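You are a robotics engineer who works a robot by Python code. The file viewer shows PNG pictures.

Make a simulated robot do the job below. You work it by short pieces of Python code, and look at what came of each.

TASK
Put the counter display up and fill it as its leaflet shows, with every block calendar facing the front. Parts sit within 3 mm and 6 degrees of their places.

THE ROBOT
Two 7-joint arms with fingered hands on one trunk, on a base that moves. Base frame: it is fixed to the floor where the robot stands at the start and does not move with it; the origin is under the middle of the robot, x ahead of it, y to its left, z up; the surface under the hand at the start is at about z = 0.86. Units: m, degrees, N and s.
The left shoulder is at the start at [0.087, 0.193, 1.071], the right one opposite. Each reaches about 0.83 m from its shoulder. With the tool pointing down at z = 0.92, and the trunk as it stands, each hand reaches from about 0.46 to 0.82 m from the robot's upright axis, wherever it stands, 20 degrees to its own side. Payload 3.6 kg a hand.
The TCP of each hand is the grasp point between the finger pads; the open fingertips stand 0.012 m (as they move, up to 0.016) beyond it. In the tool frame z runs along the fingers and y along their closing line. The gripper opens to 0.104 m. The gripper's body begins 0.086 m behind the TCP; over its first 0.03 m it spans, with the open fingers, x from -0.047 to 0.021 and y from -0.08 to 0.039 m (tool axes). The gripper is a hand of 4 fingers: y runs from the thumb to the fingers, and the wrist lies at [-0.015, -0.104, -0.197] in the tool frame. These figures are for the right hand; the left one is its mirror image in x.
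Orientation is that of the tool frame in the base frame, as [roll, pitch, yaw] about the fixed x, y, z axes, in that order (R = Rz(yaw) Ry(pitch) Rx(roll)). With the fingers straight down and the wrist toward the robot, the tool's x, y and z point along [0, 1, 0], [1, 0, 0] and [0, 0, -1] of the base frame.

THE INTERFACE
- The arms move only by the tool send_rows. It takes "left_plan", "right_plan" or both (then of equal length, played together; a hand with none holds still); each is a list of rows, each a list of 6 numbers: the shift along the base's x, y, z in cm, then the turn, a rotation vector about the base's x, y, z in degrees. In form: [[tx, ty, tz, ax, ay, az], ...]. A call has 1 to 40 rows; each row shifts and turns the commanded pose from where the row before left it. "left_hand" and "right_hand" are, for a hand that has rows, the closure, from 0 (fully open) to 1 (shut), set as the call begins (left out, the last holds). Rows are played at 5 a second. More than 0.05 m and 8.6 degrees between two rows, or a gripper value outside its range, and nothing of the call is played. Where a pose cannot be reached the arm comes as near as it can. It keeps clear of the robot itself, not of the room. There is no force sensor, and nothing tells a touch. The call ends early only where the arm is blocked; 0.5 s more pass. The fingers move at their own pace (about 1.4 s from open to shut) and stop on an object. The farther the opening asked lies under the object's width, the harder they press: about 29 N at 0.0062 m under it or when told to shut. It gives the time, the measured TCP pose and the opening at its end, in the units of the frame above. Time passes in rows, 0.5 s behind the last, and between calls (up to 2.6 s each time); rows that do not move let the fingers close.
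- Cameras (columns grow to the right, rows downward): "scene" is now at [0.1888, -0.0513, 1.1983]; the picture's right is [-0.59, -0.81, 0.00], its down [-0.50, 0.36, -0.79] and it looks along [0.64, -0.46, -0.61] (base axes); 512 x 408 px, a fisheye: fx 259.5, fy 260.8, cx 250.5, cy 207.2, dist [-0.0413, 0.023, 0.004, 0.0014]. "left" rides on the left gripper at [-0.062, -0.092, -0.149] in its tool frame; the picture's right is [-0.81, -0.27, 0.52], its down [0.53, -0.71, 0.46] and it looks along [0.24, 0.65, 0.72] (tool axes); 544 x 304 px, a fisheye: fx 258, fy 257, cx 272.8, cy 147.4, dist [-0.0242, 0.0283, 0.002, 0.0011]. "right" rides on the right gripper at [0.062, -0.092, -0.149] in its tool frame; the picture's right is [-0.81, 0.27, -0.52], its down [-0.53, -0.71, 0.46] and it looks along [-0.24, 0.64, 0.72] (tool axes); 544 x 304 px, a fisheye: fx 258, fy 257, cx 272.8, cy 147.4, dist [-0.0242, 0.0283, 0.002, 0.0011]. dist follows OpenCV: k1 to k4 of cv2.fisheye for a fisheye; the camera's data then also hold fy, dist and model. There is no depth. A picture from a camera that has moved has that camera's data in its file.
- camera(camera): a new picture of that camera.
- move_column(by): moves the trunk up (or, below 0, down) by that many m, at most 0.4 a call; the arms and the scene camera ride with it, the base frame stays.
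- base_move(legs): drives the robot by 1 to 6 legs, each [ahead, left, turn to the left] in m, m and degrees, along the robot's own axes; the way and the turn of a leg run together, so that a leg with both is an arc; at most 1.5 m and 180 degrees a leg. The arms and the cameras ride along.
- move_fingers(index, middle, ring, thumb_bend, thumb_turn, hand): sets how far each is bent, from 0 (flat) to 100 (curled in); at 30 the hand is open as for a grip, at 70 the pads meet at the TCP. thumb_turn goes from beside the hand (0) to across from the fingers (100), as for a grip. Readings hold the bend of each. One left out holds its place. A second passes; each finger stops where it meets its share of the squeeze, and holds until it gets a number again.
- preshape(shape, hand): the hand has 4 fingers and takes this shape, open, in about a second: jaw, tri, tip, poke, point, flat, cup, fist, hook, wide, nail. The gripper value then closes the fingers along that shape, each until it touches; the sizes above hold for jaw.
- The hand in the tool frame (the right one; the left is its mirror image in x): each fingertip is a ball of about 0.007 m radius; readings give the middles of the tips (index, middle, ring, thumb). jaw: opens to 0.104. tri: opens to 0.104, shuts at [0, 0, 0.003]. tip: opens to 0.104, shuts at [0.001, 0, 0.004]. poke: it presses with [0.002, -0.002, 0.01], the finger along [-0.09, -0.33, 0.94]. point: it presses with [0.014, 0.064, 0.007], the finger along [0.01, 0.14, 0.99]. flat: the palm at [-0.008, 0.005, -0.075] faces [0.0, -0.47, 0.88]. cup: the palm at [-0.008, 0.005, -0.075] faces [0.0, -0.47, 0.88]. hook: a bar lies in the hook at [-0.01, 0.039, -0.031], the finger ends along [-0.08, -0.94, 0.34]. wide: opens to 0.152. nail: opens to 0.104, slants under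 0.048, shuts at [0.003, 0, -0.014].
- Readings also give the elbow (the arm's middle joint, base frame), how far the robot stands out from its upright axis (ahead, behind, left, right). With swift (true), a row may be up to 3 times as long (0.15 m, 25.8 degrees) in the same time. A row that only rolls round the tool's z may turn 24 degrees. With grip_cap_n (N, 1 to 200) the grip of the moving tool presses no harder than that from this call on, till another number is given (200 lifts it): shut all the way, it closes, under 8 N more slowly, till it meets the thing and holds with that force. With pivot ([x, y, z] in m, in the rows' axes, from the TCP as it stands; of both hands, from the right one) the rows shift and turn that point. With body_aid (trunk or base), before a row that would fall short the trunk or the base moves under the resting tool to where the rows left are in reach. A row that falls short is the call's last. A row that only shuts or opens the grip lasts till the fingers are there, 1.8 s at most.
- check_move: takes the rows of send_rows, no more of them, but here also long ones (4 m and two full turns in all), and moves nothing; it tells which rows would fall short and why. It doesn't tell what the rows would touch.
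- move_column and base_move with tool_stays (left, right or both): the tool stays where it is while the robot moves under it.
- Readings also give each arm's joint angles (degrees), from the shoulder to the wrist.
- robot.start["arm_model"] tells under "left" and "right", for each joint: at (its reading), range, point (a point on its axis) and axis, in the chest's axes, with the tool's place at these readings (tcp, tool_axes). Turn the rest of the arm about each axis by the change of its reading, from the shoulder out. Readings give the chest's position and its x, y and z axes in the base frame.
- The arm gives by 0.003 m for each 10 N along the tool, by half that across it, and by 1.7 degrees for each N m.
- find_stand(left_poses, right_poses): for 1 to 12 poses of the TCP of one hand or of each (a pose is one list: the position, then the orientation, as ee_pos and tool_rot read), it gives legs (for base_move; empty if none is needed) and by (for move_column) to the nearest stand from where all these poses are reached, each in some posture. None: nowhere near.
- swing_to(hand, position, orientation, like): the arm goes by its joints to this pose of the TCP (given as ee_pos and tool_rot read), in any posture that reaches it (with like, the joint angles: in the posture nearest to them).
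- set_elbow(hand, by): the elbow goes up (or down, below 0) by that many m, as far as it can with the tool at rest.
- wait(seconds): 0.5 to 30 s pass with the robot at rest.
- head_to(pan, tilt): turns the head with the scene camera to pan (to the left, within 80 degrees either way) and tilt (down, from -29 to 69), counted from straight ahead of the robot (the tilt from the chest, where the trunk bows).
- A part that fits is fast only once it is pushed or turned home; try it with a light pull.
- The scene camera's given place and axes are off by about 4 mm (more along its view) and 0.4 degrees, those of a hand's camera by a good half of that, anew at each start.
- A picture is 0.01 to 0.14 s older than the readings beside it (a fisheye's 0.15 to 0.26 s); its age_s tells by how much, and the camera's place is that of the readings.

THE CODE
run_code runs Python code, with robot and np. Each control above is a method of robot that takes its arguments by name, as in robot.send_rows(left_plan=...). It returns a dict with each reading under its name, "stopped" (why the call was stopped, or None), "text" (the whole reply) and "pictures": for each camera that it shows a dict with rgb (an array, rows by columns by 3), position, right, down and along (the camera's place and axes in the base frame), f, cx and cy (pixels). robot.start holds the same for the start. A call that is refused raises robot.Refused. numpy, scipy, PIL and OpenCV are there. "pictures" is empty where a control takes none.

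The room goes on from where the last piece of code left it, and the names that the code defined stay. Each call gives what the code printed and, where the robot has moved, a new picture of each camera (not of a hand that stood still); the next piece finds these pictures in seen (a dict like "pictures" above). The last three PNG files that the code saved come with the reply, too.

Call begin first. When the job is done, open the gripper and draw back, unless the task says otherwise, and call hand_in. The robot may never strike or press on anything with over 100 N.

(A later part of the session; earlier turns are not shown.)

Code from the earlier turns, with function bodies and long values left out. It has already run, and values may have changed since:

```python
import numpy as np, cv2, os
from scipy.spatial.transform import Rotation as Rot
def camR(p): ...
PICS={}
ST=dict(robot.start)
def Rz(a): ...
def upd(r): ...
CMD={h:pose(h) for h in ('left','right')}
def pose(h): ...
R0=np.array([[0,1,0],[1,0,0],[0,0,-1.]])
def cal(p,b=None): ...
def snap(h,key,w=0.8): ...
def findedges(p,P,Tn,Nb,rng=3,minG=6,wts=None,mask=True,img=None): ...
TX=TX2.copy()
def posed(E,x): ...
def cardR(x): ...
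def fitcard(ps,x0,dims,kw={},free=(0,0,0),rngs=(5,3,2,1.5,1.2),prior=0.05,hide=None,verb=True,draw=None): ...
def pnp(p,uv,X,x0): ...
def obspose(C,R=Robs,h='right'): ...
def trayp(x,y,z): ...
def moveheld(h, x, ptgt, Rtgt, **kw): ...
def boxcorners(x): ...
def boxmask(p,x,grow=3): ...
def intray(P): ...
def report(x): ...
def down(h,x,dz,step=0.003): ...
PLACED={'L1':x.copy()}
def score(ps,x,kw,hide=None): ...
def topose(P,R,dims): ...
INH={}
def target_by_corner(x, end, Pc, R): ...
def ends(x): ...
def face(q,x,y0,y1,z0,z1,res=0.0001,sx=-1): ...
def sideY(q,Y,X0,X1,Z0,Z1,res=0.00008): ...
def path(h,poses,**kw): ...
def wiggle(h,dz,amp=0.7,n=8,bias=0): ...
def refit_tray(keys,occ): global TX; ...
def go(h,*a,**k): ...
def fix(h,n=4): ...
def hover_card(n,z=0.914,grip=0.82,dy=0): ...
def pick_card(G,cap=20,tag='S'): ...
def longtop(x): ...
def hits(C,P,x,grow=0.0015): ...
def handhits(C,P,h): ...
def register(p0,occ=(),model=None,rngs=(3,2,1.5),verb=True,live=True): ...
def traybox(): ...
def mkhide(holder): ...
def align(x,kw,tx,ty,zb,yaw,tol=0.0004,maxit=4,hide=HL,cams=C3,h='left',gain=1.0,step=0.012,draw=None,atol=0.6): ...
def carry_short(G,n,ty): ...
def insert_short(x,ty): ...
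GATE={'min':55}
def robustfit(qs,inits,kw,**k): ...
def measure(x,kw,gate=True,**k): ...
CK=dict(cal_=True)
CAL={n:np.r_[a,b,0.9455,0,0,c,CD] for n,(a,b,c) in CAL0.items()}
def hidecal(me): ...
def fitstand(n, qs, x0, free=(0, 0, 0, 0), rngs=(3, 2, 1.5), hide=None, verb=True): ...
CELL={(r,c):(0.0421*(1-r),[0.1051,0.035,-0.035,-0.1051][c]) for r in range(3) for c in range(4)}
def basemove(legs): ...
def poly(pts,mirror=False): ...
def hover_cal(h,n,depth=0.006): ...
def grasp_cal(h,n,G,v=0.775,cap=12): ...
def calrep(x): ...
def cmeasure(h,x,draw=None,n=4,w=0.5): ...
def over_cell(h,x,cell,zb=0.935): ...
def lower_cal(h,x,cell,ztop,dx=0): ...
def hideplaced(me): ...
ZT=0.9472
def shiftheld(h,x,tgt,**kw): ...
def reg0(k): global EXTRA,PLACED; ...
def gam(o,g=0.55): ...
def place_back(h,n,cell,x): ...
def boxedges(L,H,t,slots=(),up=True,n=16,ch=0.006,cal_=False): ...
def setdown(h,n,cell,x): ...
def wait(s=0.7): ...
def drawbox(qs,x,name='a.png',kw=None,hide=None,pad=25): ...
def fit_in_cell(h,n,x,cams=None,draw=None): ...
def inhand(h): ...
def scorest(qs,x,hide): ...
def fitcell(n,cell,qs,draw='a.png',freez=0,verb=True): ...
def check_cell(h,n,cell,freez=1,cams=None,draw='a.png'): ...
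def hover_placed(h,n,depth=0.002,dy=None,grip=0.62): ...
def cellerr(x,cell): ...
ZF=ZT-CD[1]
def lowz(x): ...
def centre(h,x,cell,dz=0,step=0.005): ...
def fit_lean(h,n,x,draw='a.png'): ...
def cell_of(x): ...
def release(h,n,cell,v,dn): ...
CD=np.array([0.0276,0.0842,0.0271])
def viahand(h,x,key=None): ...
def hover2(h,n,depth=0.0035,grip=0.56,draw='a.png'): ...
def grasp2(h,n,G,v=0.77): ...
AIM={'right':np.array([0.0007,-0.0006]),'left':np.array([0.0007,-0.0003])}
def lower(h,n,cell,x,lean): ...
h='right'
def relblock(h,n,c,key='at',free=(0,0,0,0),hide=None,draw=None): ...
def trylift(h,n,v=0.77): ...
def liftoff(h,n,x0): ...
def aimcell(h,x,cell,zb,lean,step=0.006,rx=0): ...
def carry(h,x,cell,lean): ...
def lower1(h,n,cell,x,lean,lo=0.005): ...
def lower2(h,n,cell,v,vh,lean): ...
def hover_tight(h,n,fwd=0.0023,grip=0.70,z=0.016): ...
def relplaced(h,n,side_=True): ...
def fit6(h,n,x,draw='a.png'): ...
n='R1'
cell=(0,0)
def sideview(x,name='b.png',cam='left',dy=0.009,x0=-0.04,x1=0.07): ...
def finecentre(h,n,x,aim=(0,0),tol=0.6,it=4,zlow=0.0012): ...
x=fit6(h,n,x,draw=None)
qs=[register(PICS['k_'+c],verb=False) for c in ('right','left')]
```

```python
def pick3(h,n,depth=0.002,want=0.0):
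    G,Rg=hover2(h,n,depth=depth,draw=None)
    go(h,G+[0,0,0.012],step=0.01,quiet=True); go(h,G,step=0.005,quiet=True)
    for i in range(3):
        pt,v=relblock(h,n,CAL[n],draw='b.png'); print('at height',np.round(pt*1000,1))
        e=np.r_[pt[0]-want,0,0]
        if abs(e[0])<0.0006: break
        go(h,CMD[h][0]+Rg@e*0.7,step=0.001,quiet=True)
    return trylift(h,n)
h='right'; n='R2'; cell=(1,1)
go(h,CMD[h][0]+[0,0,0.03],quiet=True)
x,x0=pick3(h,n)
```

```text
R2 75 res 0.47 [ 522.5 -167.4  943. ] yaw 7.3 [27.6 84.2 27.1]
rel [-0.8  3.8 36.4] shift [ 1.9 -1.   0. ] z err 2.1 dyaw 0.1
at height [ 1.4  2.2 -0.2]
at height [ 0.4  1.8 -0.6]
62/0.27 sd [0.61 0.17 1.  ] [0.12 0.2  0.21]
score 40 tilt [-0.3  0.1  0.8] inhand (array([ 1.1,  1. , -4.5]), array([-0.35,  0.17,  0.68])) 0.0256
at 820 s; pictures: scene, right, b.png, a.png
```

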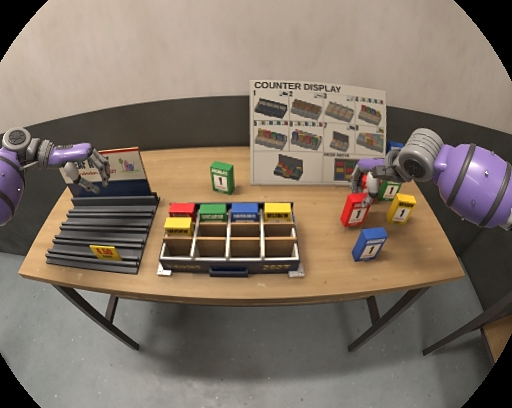

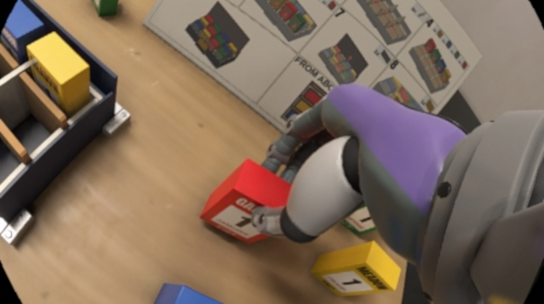

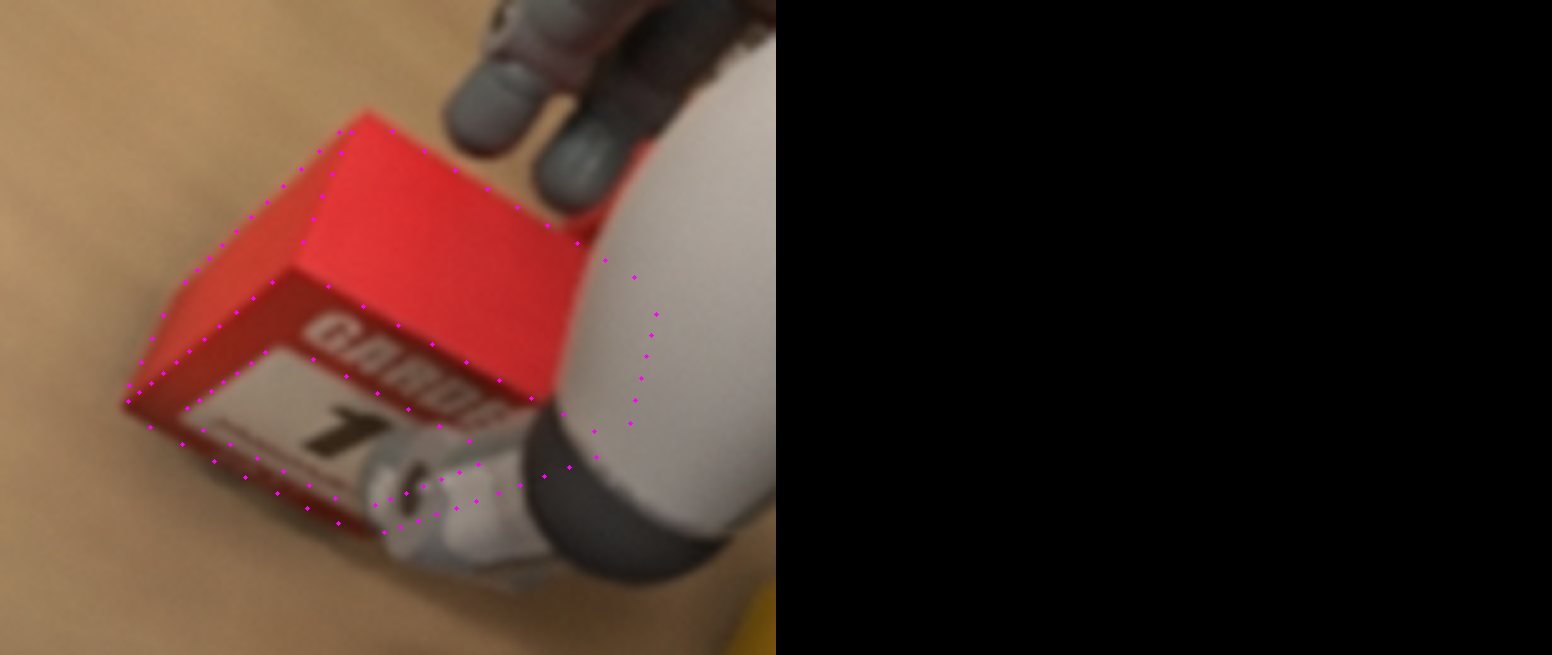

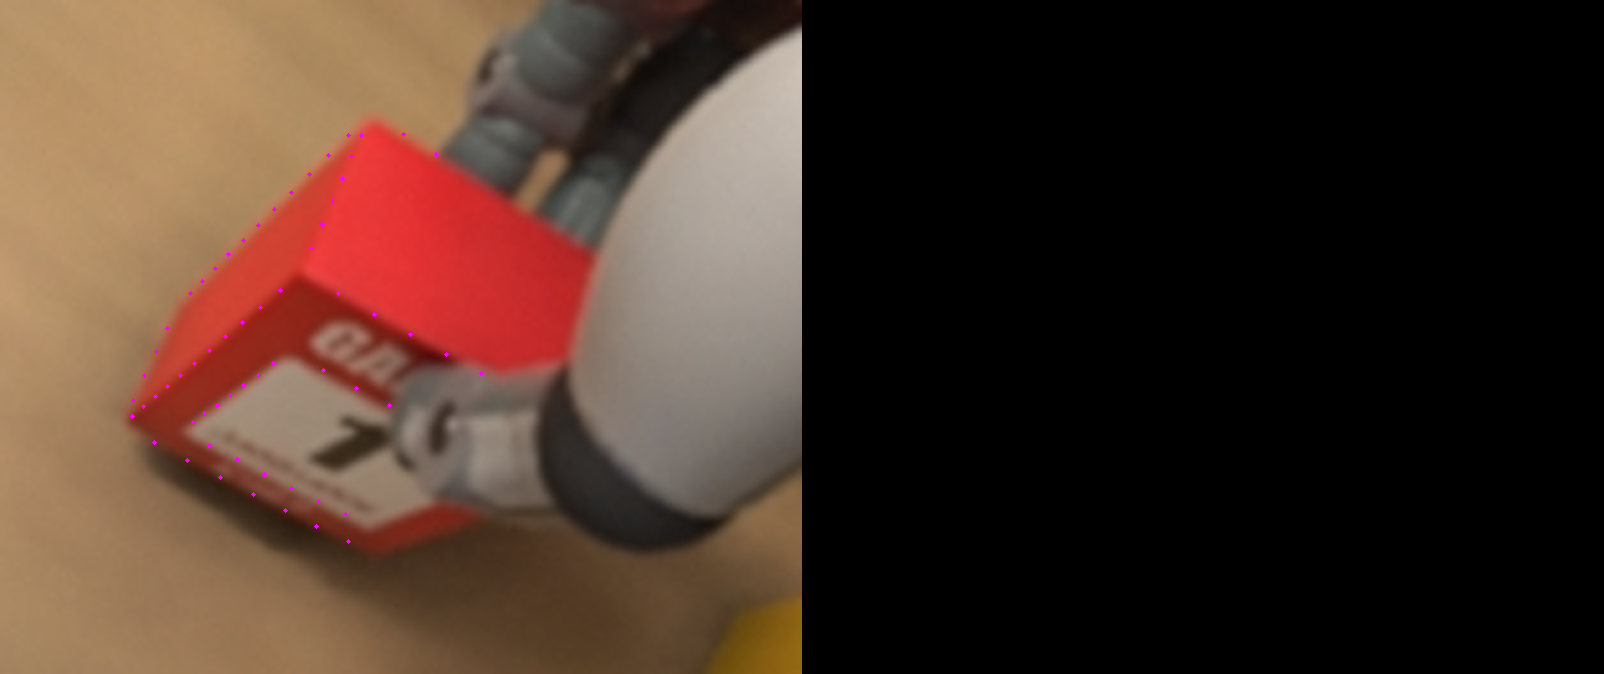

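```python
go(h,CMD[h][0]+[0,0,-0.012],step=0.004,quiet=True); go(h,grip=0.66,extra=3,quiet=True)
go(h,CMD[h][0]+[0,0,0.002],step=0.002,quiet=True)
Rg=CMD[h][1]
for i in range(3):
    pt,v=relblock(h,n,CAL[n]); print('at height',np.round(pt*1000,1))
    e=np.r_[pt[0]-0.0002,0,0]
    if abs(e[0])<0.0006: break
    go(h,CMD[h][0]+Rg@e*0.7,step=0.001,quiet=True)
x,x0=trylift(h,n)
```

```text
at height [-0.   3.7  2.8]
64/0.24 sd [0.52 0.14 0.85] [0.11 0.18 0.2 ]
score 44 tilt [-1.5  0.8 -0.6] inhand (array([ 0.9,  0.5, -0.6]), array([-1.57,  0.91, -0.72])) 0.023
at 828 s; pictures: scene, a.png
```

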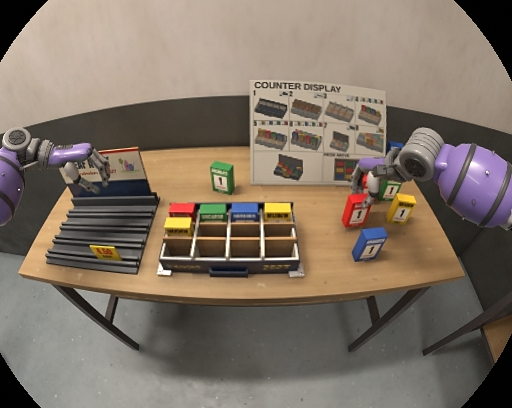

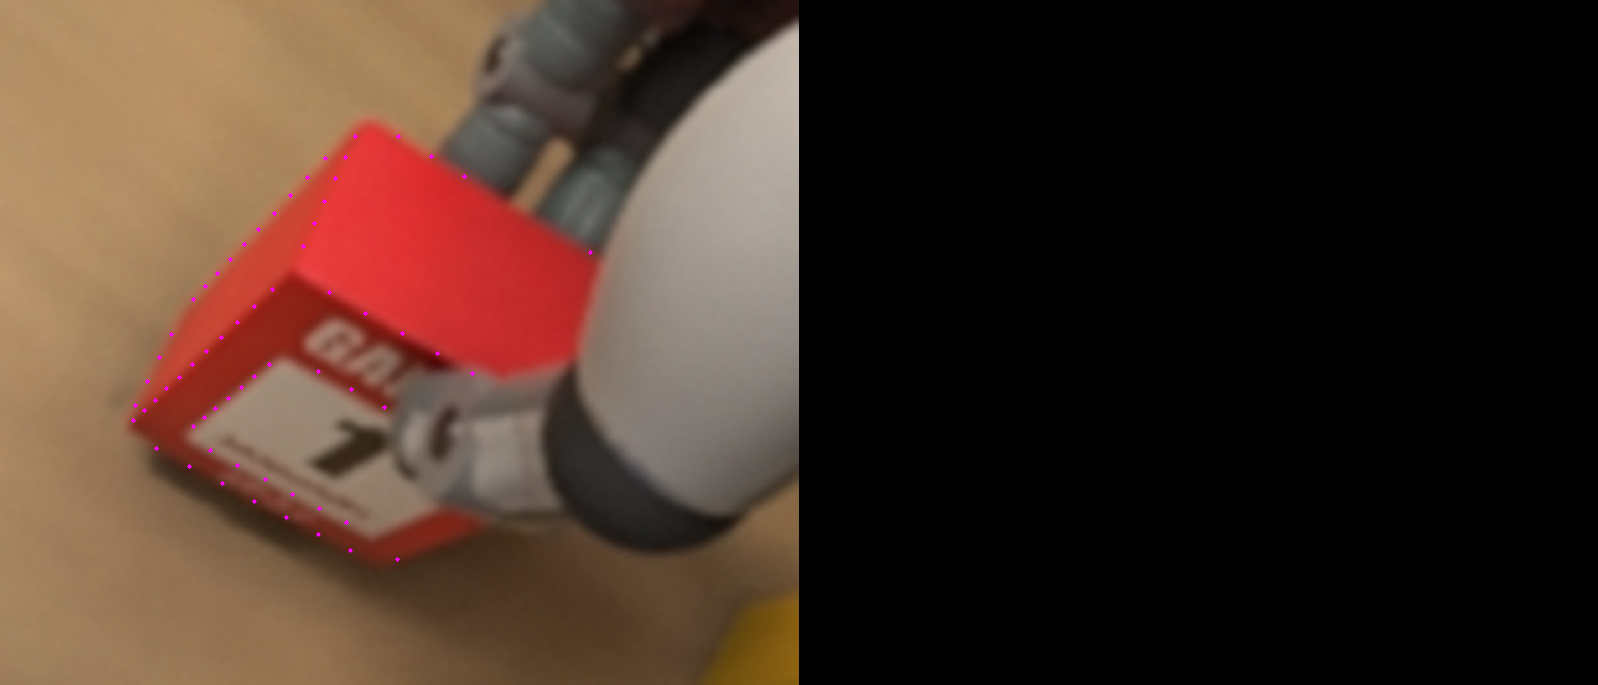

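```python
def regrip(h,n,dz,dx,want=None):
    Rg=CMD[h][1]
    go(h,CMD[h][0]+[0,0,-0.012],step=0.004,quiet=True); go(h,grip=0.66,extra=3,quiet=True)
    go(h,CMD[h][0]+[0,0,dz]+Rg@[dx,0,0],step=0.002,quiet=True)
    for i in range(3):
        pt,v=relblock(h,n,CAL[n]); print('at height',np.round(pt*1000,1))
        if want is None: break
        e=np.r_[pt[0]-want,0,0]
        if abs(e[0])<0.0006: break
        go(h,CMD[h][0]+Rg@e*0.7,step=0.001,quiet=True)
    CAL[n][:2]=v[:2]; CAL[n][5]=v[5]
    return trylift(h,n)
def handfit(h,x):
    p=snap(h,'hf',0.5); q=cal(p); C=camR(q); x1=topose(q['position']+C@INH[h][0],C@INH[h][1],CD)
    x=robustfit([q],[x1],CK,n=3,draw=None,sp=(5e-4,5e-4,5e-4,1,1,1)); INH[h]=(C.T@(x[:3]-q['position']),C.T@cardR(x)); print('inhand',inhand(h),ST[h+'_gripper_width']); return x
x,x0=regrip(h,n,-0.001,0.0005,want=-0.0003)
P0=CMD[h][0].copy()
for d in ([0,0.012,0.005],[0,-0.012,0],[0,0,0.012],[0,0,0]): go(h,P0+d,step=0.02,quiet=True)
x=handfit(h,x)
```

```text
at height [-1.9  0.5 -0.3]
at height [-1.2  1.3  1.5]
at height [-0.2  1.7  1.4]
63/0.26 sd [0.61 0.15 0.96] [0.11 0.21 0.21]
score 40 tilt [-1.3 -0.6 -0.1] inhand (array([ 0.5,  0.4, -1.1]), array([-1.41, -0.44,  0.05])) 0.0252
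61/0.35 sd [0.67 0.2  1.14] [0.15 0.23 0.23]
score 39 inhand (array([ 0.8,  0. , -1.9]), array([-4.2 ,  0.57, -1.49])) 0.0227
at 841 s; pictures: scene, a.png
```

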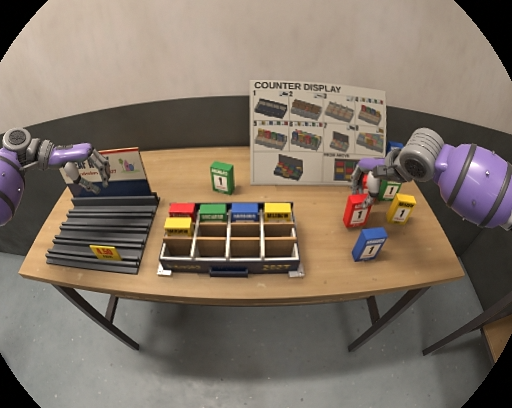

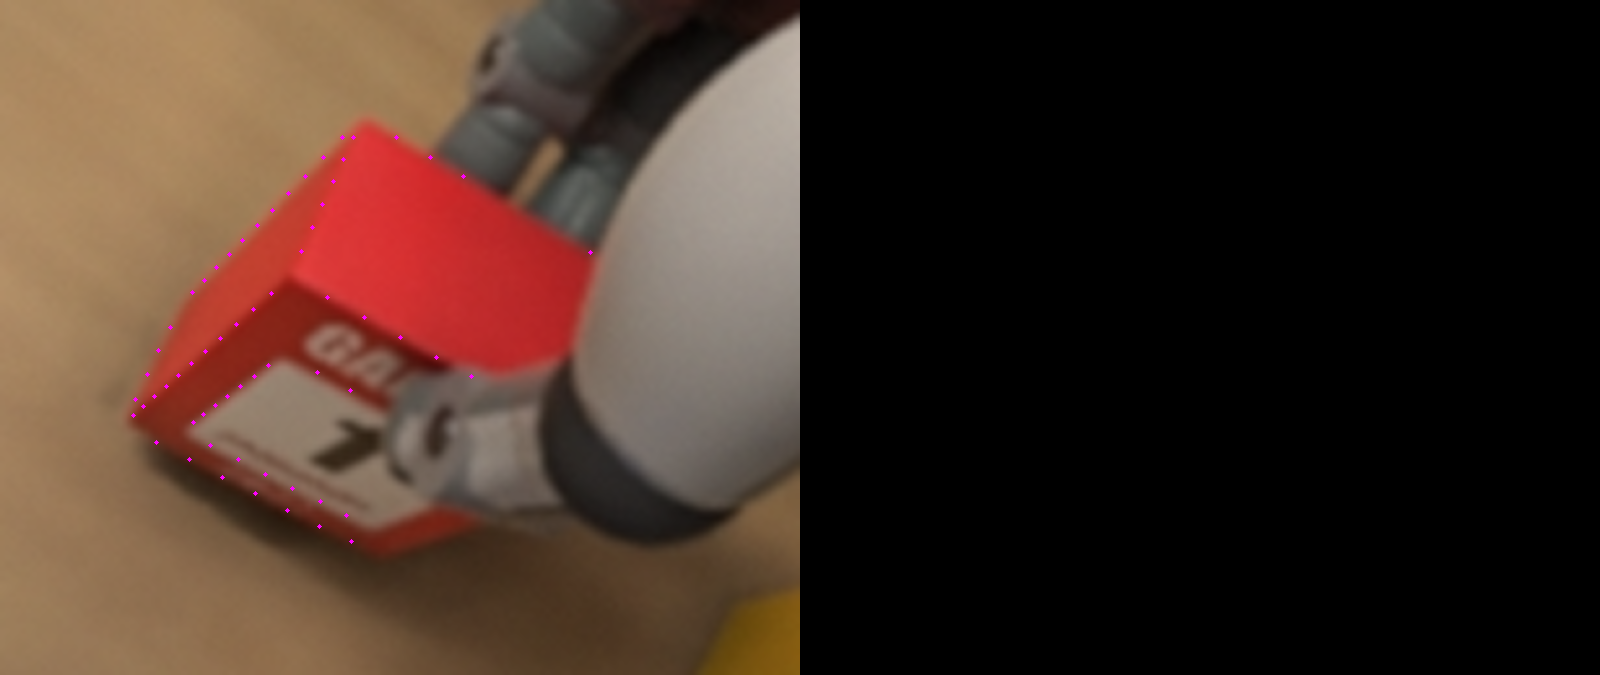

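```python
AIM['right']=np.array([0.0003,-0.0011])
def aimcell(h,x,cell,zb,lean,step=0.006,rx=0):
    tx,ty=CELL[cell]+AIM[h]; R=Rz(TX[2])@Rot.from_rotvec(np.radians([rx,-lean,0])).as_matrix()
    return moveheld(h,x,trayp(tx,ty,zb)+R@[0,0,x[7]],R,step=step,astep=(1.5 if step<0.014 else 5),quiet=True)
def carry(h,x,cell,lean):
    GATE['min']=50
    x=aimcell(h,x,cell,0.972,0,step=0.016)
    x=cmeasure(h,x,n=8); print('  ',inhand(h)); assert abs(x[3])<6,'hangs askew'
    x=aimcell(h,x,cell,0.935,lean,step=0.008); x=cmeasure(h,x,draw='a.png'); print('  ',cellerr(x,cell), inhand(h))
    for i in range(2):
        x=aimcell(h,x,cell,0.927,lean,step=0.004,rx=(x[3] if abs(x[3])<0.5 else 0)); x=cmeasure(h,x,draw='a.png'); print('  ',cellerr(x,cell), inhand(h),ST[h+'_gripper_width'])
        if abs(x[3])<0.7 and abs(x[4]+lean)<0.7 and abs(x[5]-TX[2])<1.5: break
    print('TCP-top',np.round((pose(h)[0]-x[:3])*1000,1))
    return x
x=liftoff(h,n,x0); lean=1.2
x=carry(h,x,cell,lean)
```

```text
[r 163 0.18 1.4] [l 177 0.19 1.9] [s 221 0.34 0.2] 59/0.37 64/0.64 56/0.57 sd [0.13 0.12 0.17] [0.14 0.12 0.21]
score 85 bottom [ -4.8  -2.  970.8] [ -3.8  53.1 966.3] top [  -1.2    4.8 1054.6] [  -0.1   59.8 1050.2] ang [-4.63  2.4  -1.21] dims [27.6 84.2 27.1]
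   (array([-0.4,  2.6,  4.2]), array([-4.49,  2.45, -1.28]))
[r 150 0.17 0.9] [l 161 0.20 2.1] [s 206 0.34 0.4] 61/0.37 63/0.42 48/0.33 sd [0.13 0.1  0.17] [0.11 0.12 0.18]
score 96 bottom [  0.1   6.2 936.5] [  1.8  61.3 935.8] top [  -3.     7.4 1020.7] [  -1.2   62.5 1019.9] ang [-0.76 -2.11 -1.79] dims [27.6 84.2 27.1]
   [  1.   -1.3 936.2] (array([0.2, 1.7, 3.3]), array([-5.64,  1.44, -2.74]))
[r 146 0.17 2.8] [l 160 0.21 1.9] [s 206 0.33 0.3] 57/0.26 58/0.48 40/0.42 sd [0.13 0.1  0.16] [0.13 0.11 0.18]
score 84 bottom [ -0.1   4.2 927.2] [ -0.9  59.4 926.1] top [  -1.4    5.8 1011.3] [  -2.2   60.9 1010.3] ang [-1.09 -0.86  0.84] dims [27.6 84.2 27.1]
   [ -0.5  -3.2 926.6] (array([0.4, 2.1, 3.5]), array([-6.4 ,  2.05, -1.92])) 0.0249
[r 143 0.19 2.9] [l 160 0.19 1.9] [s 207 0.34 0.4] 57/0.32 53/0.43 36/0.45 sd [0.15 0.1  0.19] [0.12 0.14 0.18]
score 84 bottom [  0.4   4.5 927.2] [  0.1  59.6 926.1] top [  -1.1    6.2 1011.4] [  -1.4   61.4 1010.3] ang [-1.17 -0.99  0.3 ] dims [27.6 84.2 27.1]
   [  0.2  -2.9 926.7] (array([0.2, 1.7, 3.8]), array([-7.76,  2.65, -1.64])) 0.0258
TCP-top [ 1.6 -0.1  3.2]
at 853 s; pictures: scene, right, a.png
```

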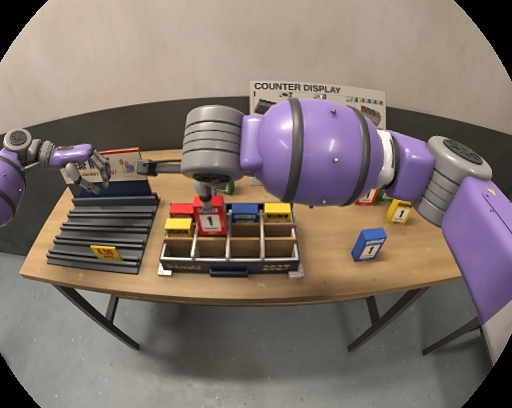

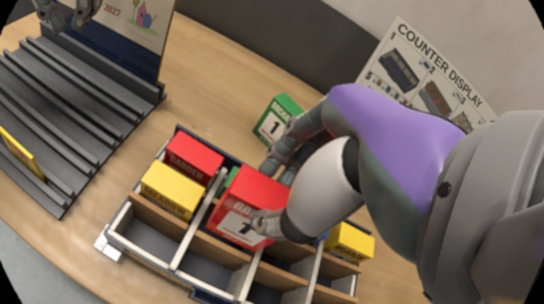

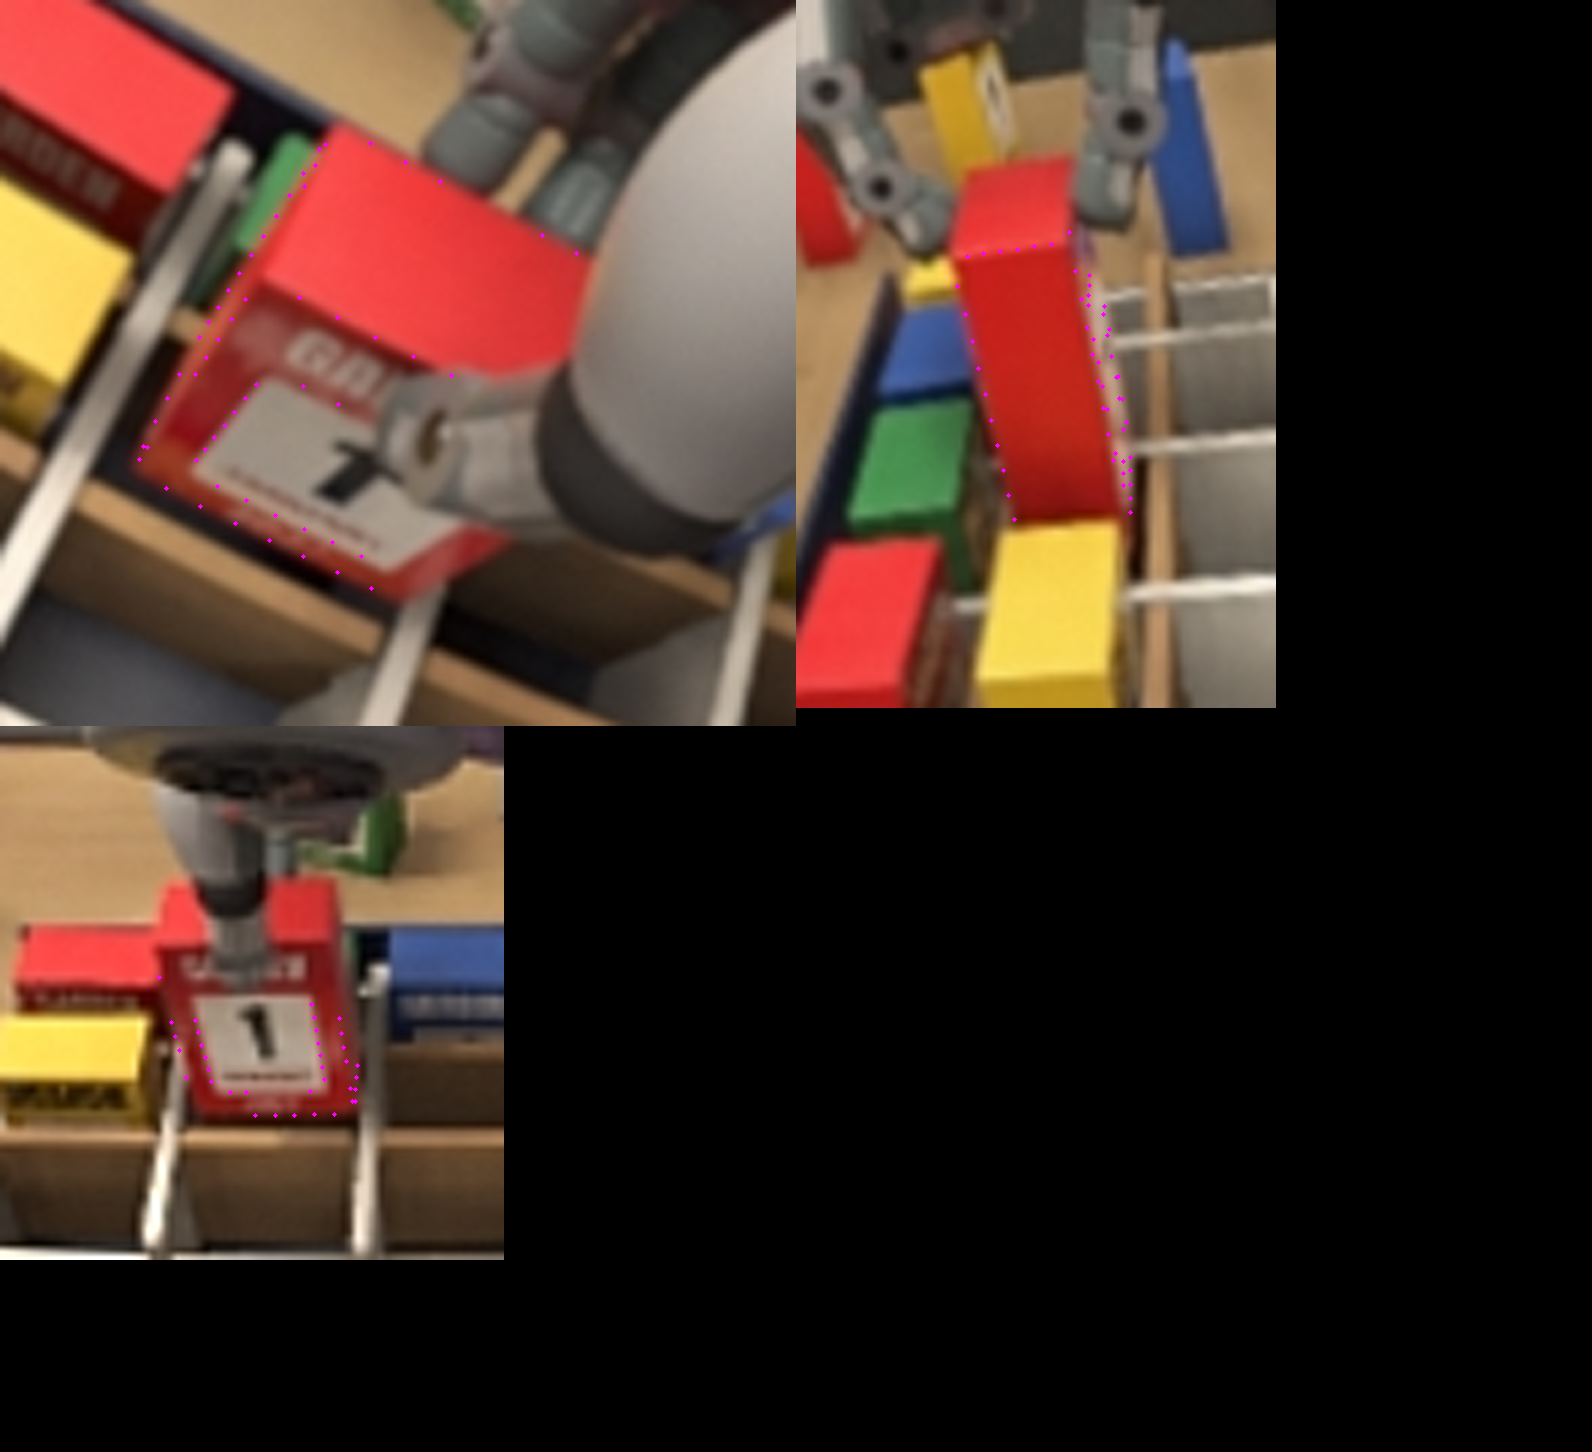

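```python
def lower3(h,n,cell,x,aim):
    f=cellerr(x,cell)[:2]; t=(intray(x[:3])[0,:2]-CELL[cell])*1000
    e=np.array([f[0],0.5*(f[1]+t[1])])-aim; assert np.abs(e).max()<3,e
    x=shiftheld(h,x,x[:3]-Rz(TX[2])@np.r_[e/1000,0]+[0,0,-0.002],step=0.002)
    x=shiftheld(h,x,x[:3]+[0,0,ZF+0.014-lowz(x)],step=0.008)
    x=shiftheld(h,x,x[:3]+[0,0,ZF+0.005-lowz(x)],step=0.003)
    x=fit6(h,n,x); vh=viahand(h,x); return x
aim=np.array([-0.3,-1.1])
x=lower3(h,n,cell,x,aim); sideview(x)
```

```text
foot [  1.5   2.3 861.5] top [ 0.2 -3.2] low -3.5 [ 3.8 -0.7] yaw -2.2 sc 20 [61.0, 61.0, 95.0, 62.0, 100.0] 0.0221
  via hand: foot [ -0.6  -2.2 869.6] low 5.9 [-1.1 -0.6] yaw 0.4 | TCP z err 1.2
at 857 s; pictures: scene, right, a.png, b.png
```

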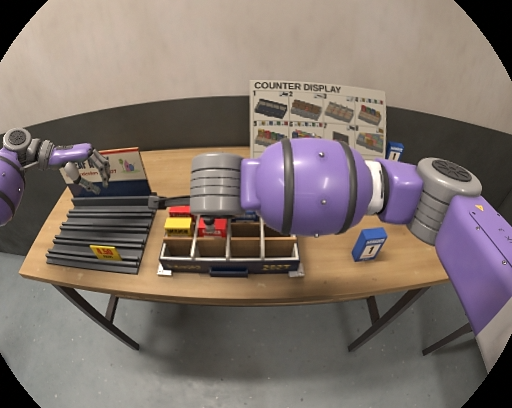

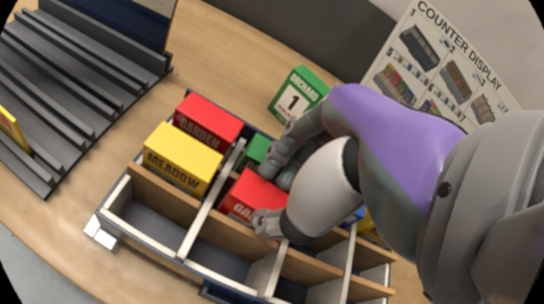

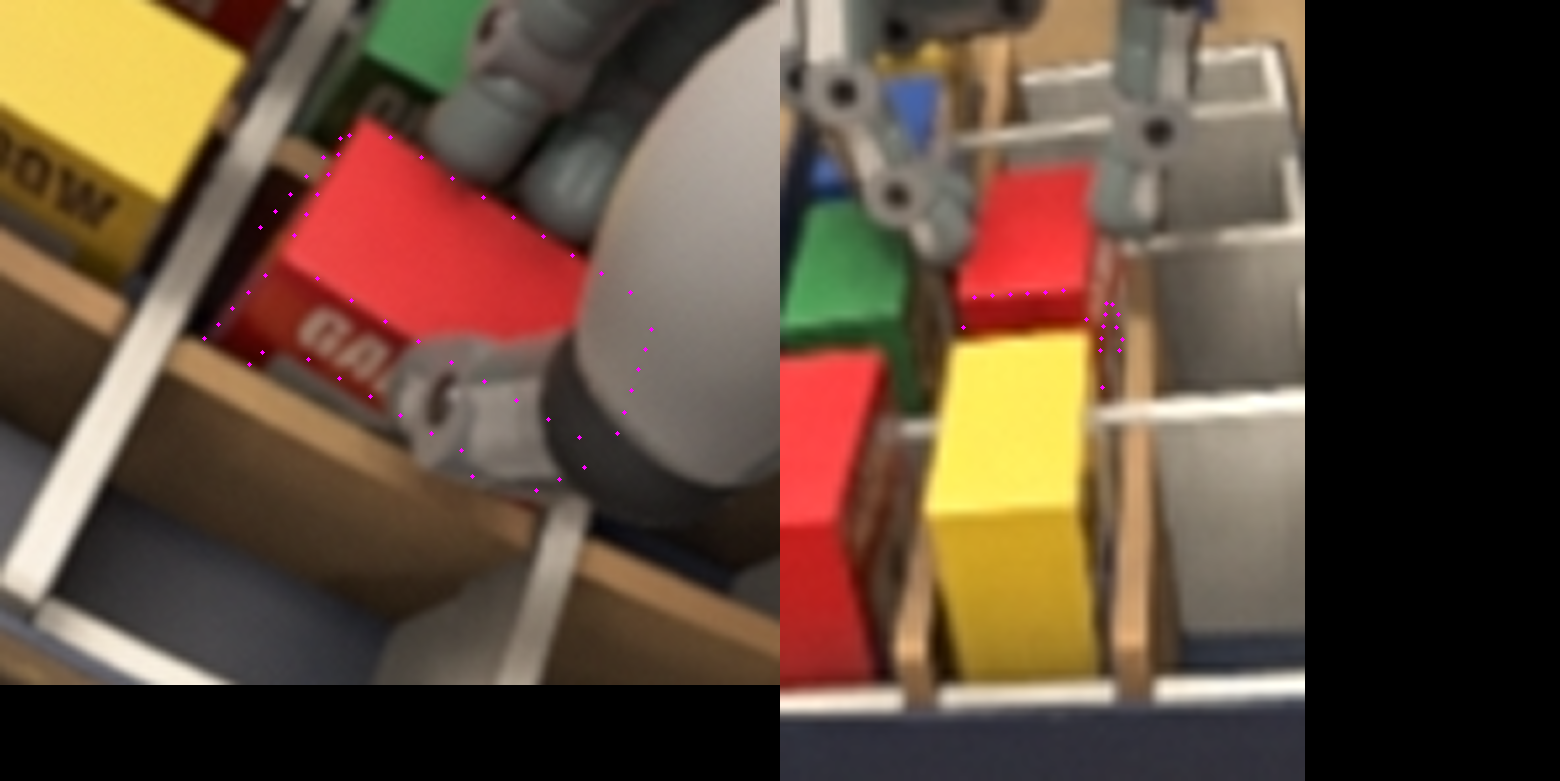

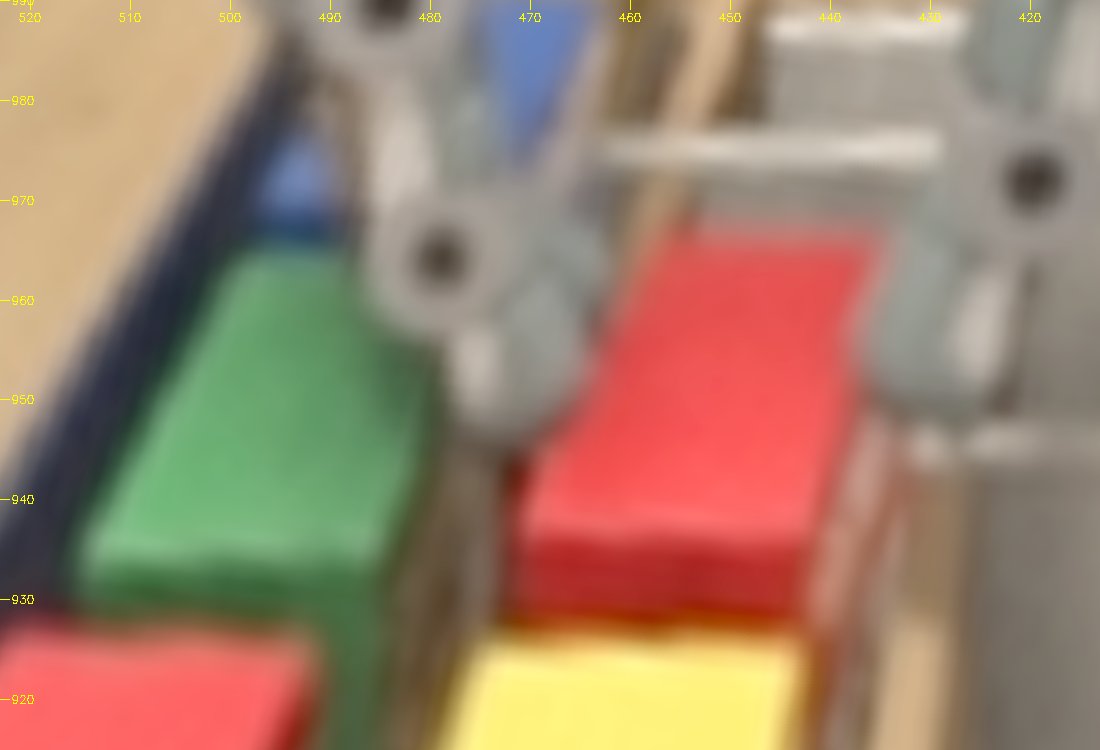

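```python
INH.clear()
r=upd(robot.move_fingers(thumb_bend=53,hand=h)); wait(0.6)
go(h,CMD[h][0]+[0,0,0.016],step=0.003,quiet=True)
def stepback(h):
    go(h,CMD[h][0]+[-0.01,-0.05 if h=='right' else 0.05,0.045],Rz(TX[2])@R0,quiet=True,grip=0.68)
stepback(h)
v=check_cell(h,n,cell)
qs=[register(PICS['k_'+c],verb=False) for c in ('right','left')]
_=fitcell('G2',(0,1),qs,draw=None,freez=1)
```

```text
R2 in (1, 1) off mm [-1.3 -3.5  0.3] yaw -5.3 score 43
G2 in (0, 1) off mm [-1.3  0.   0.4] yaw 1.0 score 49
at 862 s; pictures: scene, right, a.png
```

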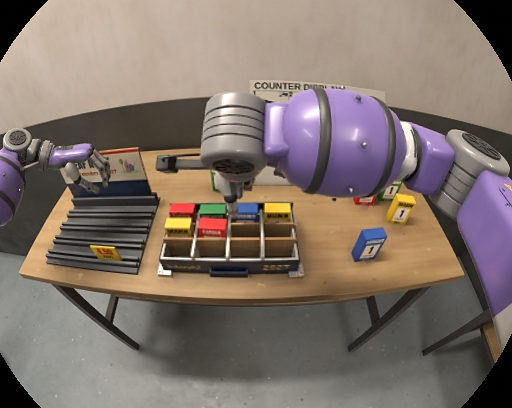

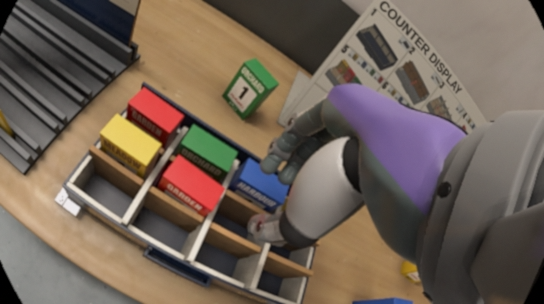

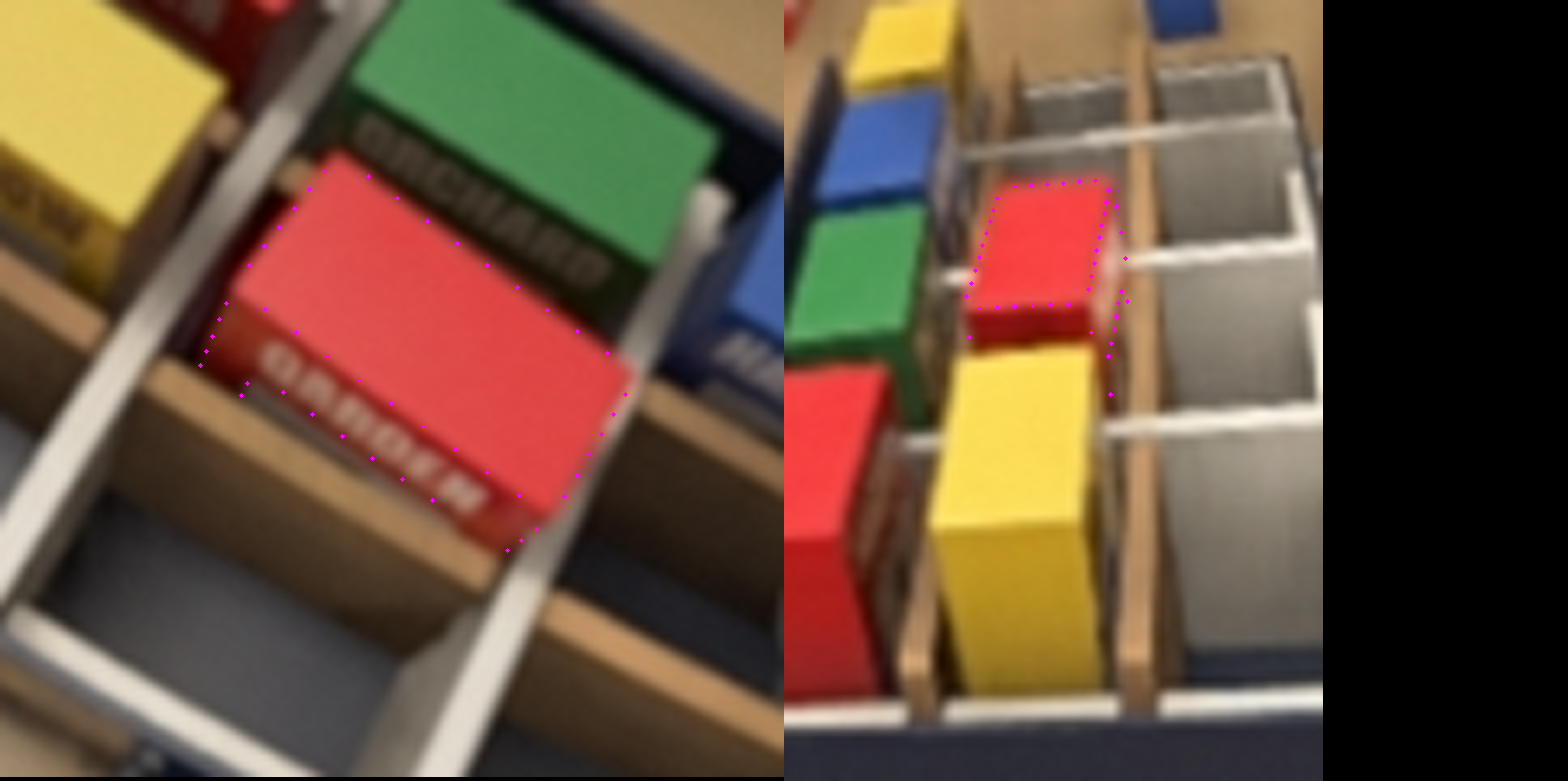

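```python
def hover_mouth(h,n,wanty=3.7,wantx=0.0,wantz=11,yawf=0.5,grip=0.70):
    c=PLACED[n]; Rg=Rz(TX[2]+yawf*(c[5]-TX[2]))@R0; G=np.array([c[0],c[1],ZT])
    go(h,G+[0,0,0.05],Rg,grip=grip,cap=200,quiet=True); go(h,G+[0,0,0.03],quiet=True); go(h,G+[0,0,0.017],step=0.007,quiet=True)
    for i in range(3):
        pt=relplaced(h,n,False)*1000; e=pt-[wantx,wanty,wantz]
        if np.abs(e[:2]).max()<0.6 and abs(e[2])<1.2: break
        if i==0: e[2]*=0.5
        go(h,CMD[h][0]+Rg@(e*0.001*(1 if i==0 else 0.8)),step=0.002,quiet=True)
    sideview(c,cam='left' if h=='right' else 'right',dy=0.009 if h=='right' else -0.009)
    return Rg
Rg=hover_mouth(h,n)
```

```text
block in tool [ 1.7  4.2 19.4] TCP-top [-2.2 -2.5 18.4] 0.0312 [[0.0091, 0.0229, 0.0038], [-0.0074, 0.0227, 0.0037], [-0.025, -0.0061, -0.0567], [-0.0002, -0.0242, 0.003]]
block in tool [-0.2  4.1 15.9] TCP-top [-1.1 -2.  14.9] 0.0312 [[0.0091, 0.0229, 0.0038], [-0.0074, 0.0227, 0.0037], [-0.025, -0.0061, -0.0567], [-0.0002, -0.0242, 0.003]]
block in tool [-0.2  3.2 11.3] TCP-top [-0.8 -0.8  9.9] 0.0312 [[0.0091, 0.0229, 0.0038], [-0.0074, 0.0227, 0.0037], [-0.025, -0.0061, -0.0567], [-0.0002, -0.0242, 0.003]]
at 867 s; pictures: scene, right, b.png
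```

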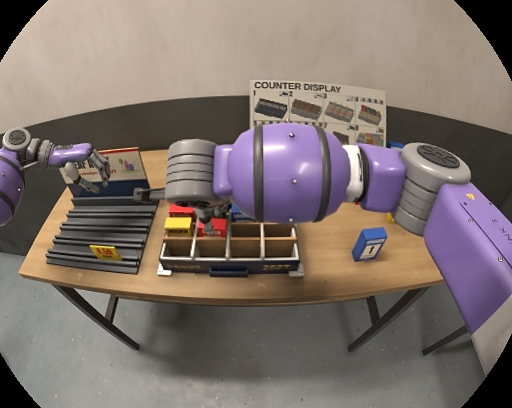

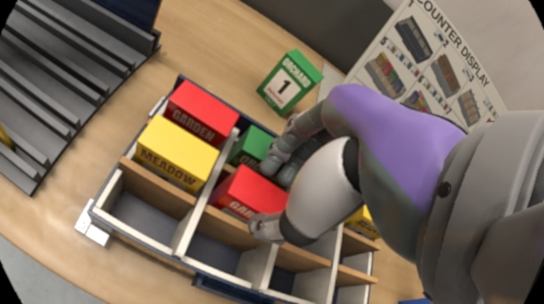

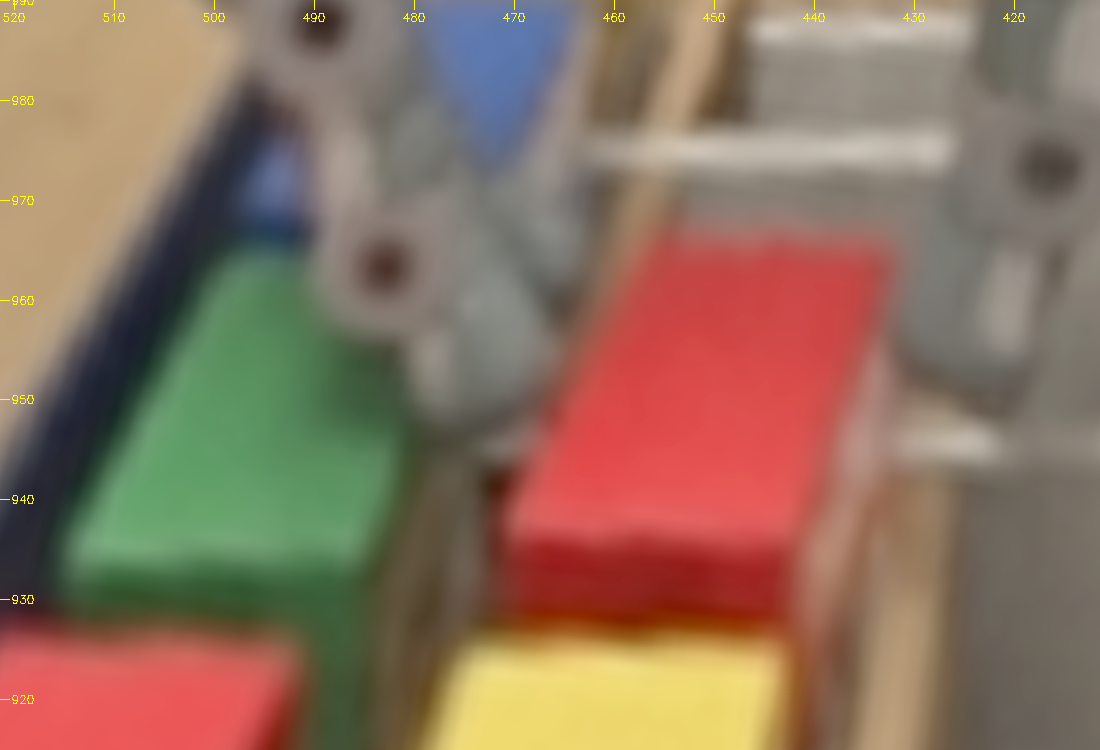

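```python
u=Rg@[0,1,0]; P0=CMD[h][0].copy()
go(h,P0-u*0.0008+[0,0,-0.0035],step=0.0015,quiet=True)
go(h,P0-u*0.004+[0,0,-0.005],step=0.001,quiet=True)
pt=relplaced(h,n)
go(h,P0-u*0.0045+[0,0,-0.0105],step=0.0015,quiet=True)
pt=relplaced(h,n,False); sideview(PLACED[n],name='c.png')
```

```text
block in tool [-0.4  6.8  6.5] TCP-top [-4.6 -1.6  5.2] 0.0308 [[0.0097, 0.0224, 0.004], [-0.0091, 0.0227, 0.0035], [-0.025, -0.0061, -0.0567], [-0.0002, -0.0242, 0.003]]
block in tool [0.1 7.9 4. ] TCP-top [-6.1 -0.6  2.6] 0.0299 [[0.0086, 0.0221, 0.0044], [-0.009, 0.0221, 0.0042], [-0.025, -0.0061, -0.0567], [-0.0002, -0.0242, 0.003]]
at 872 s; pictures: scene, right, b.png, c.png
```

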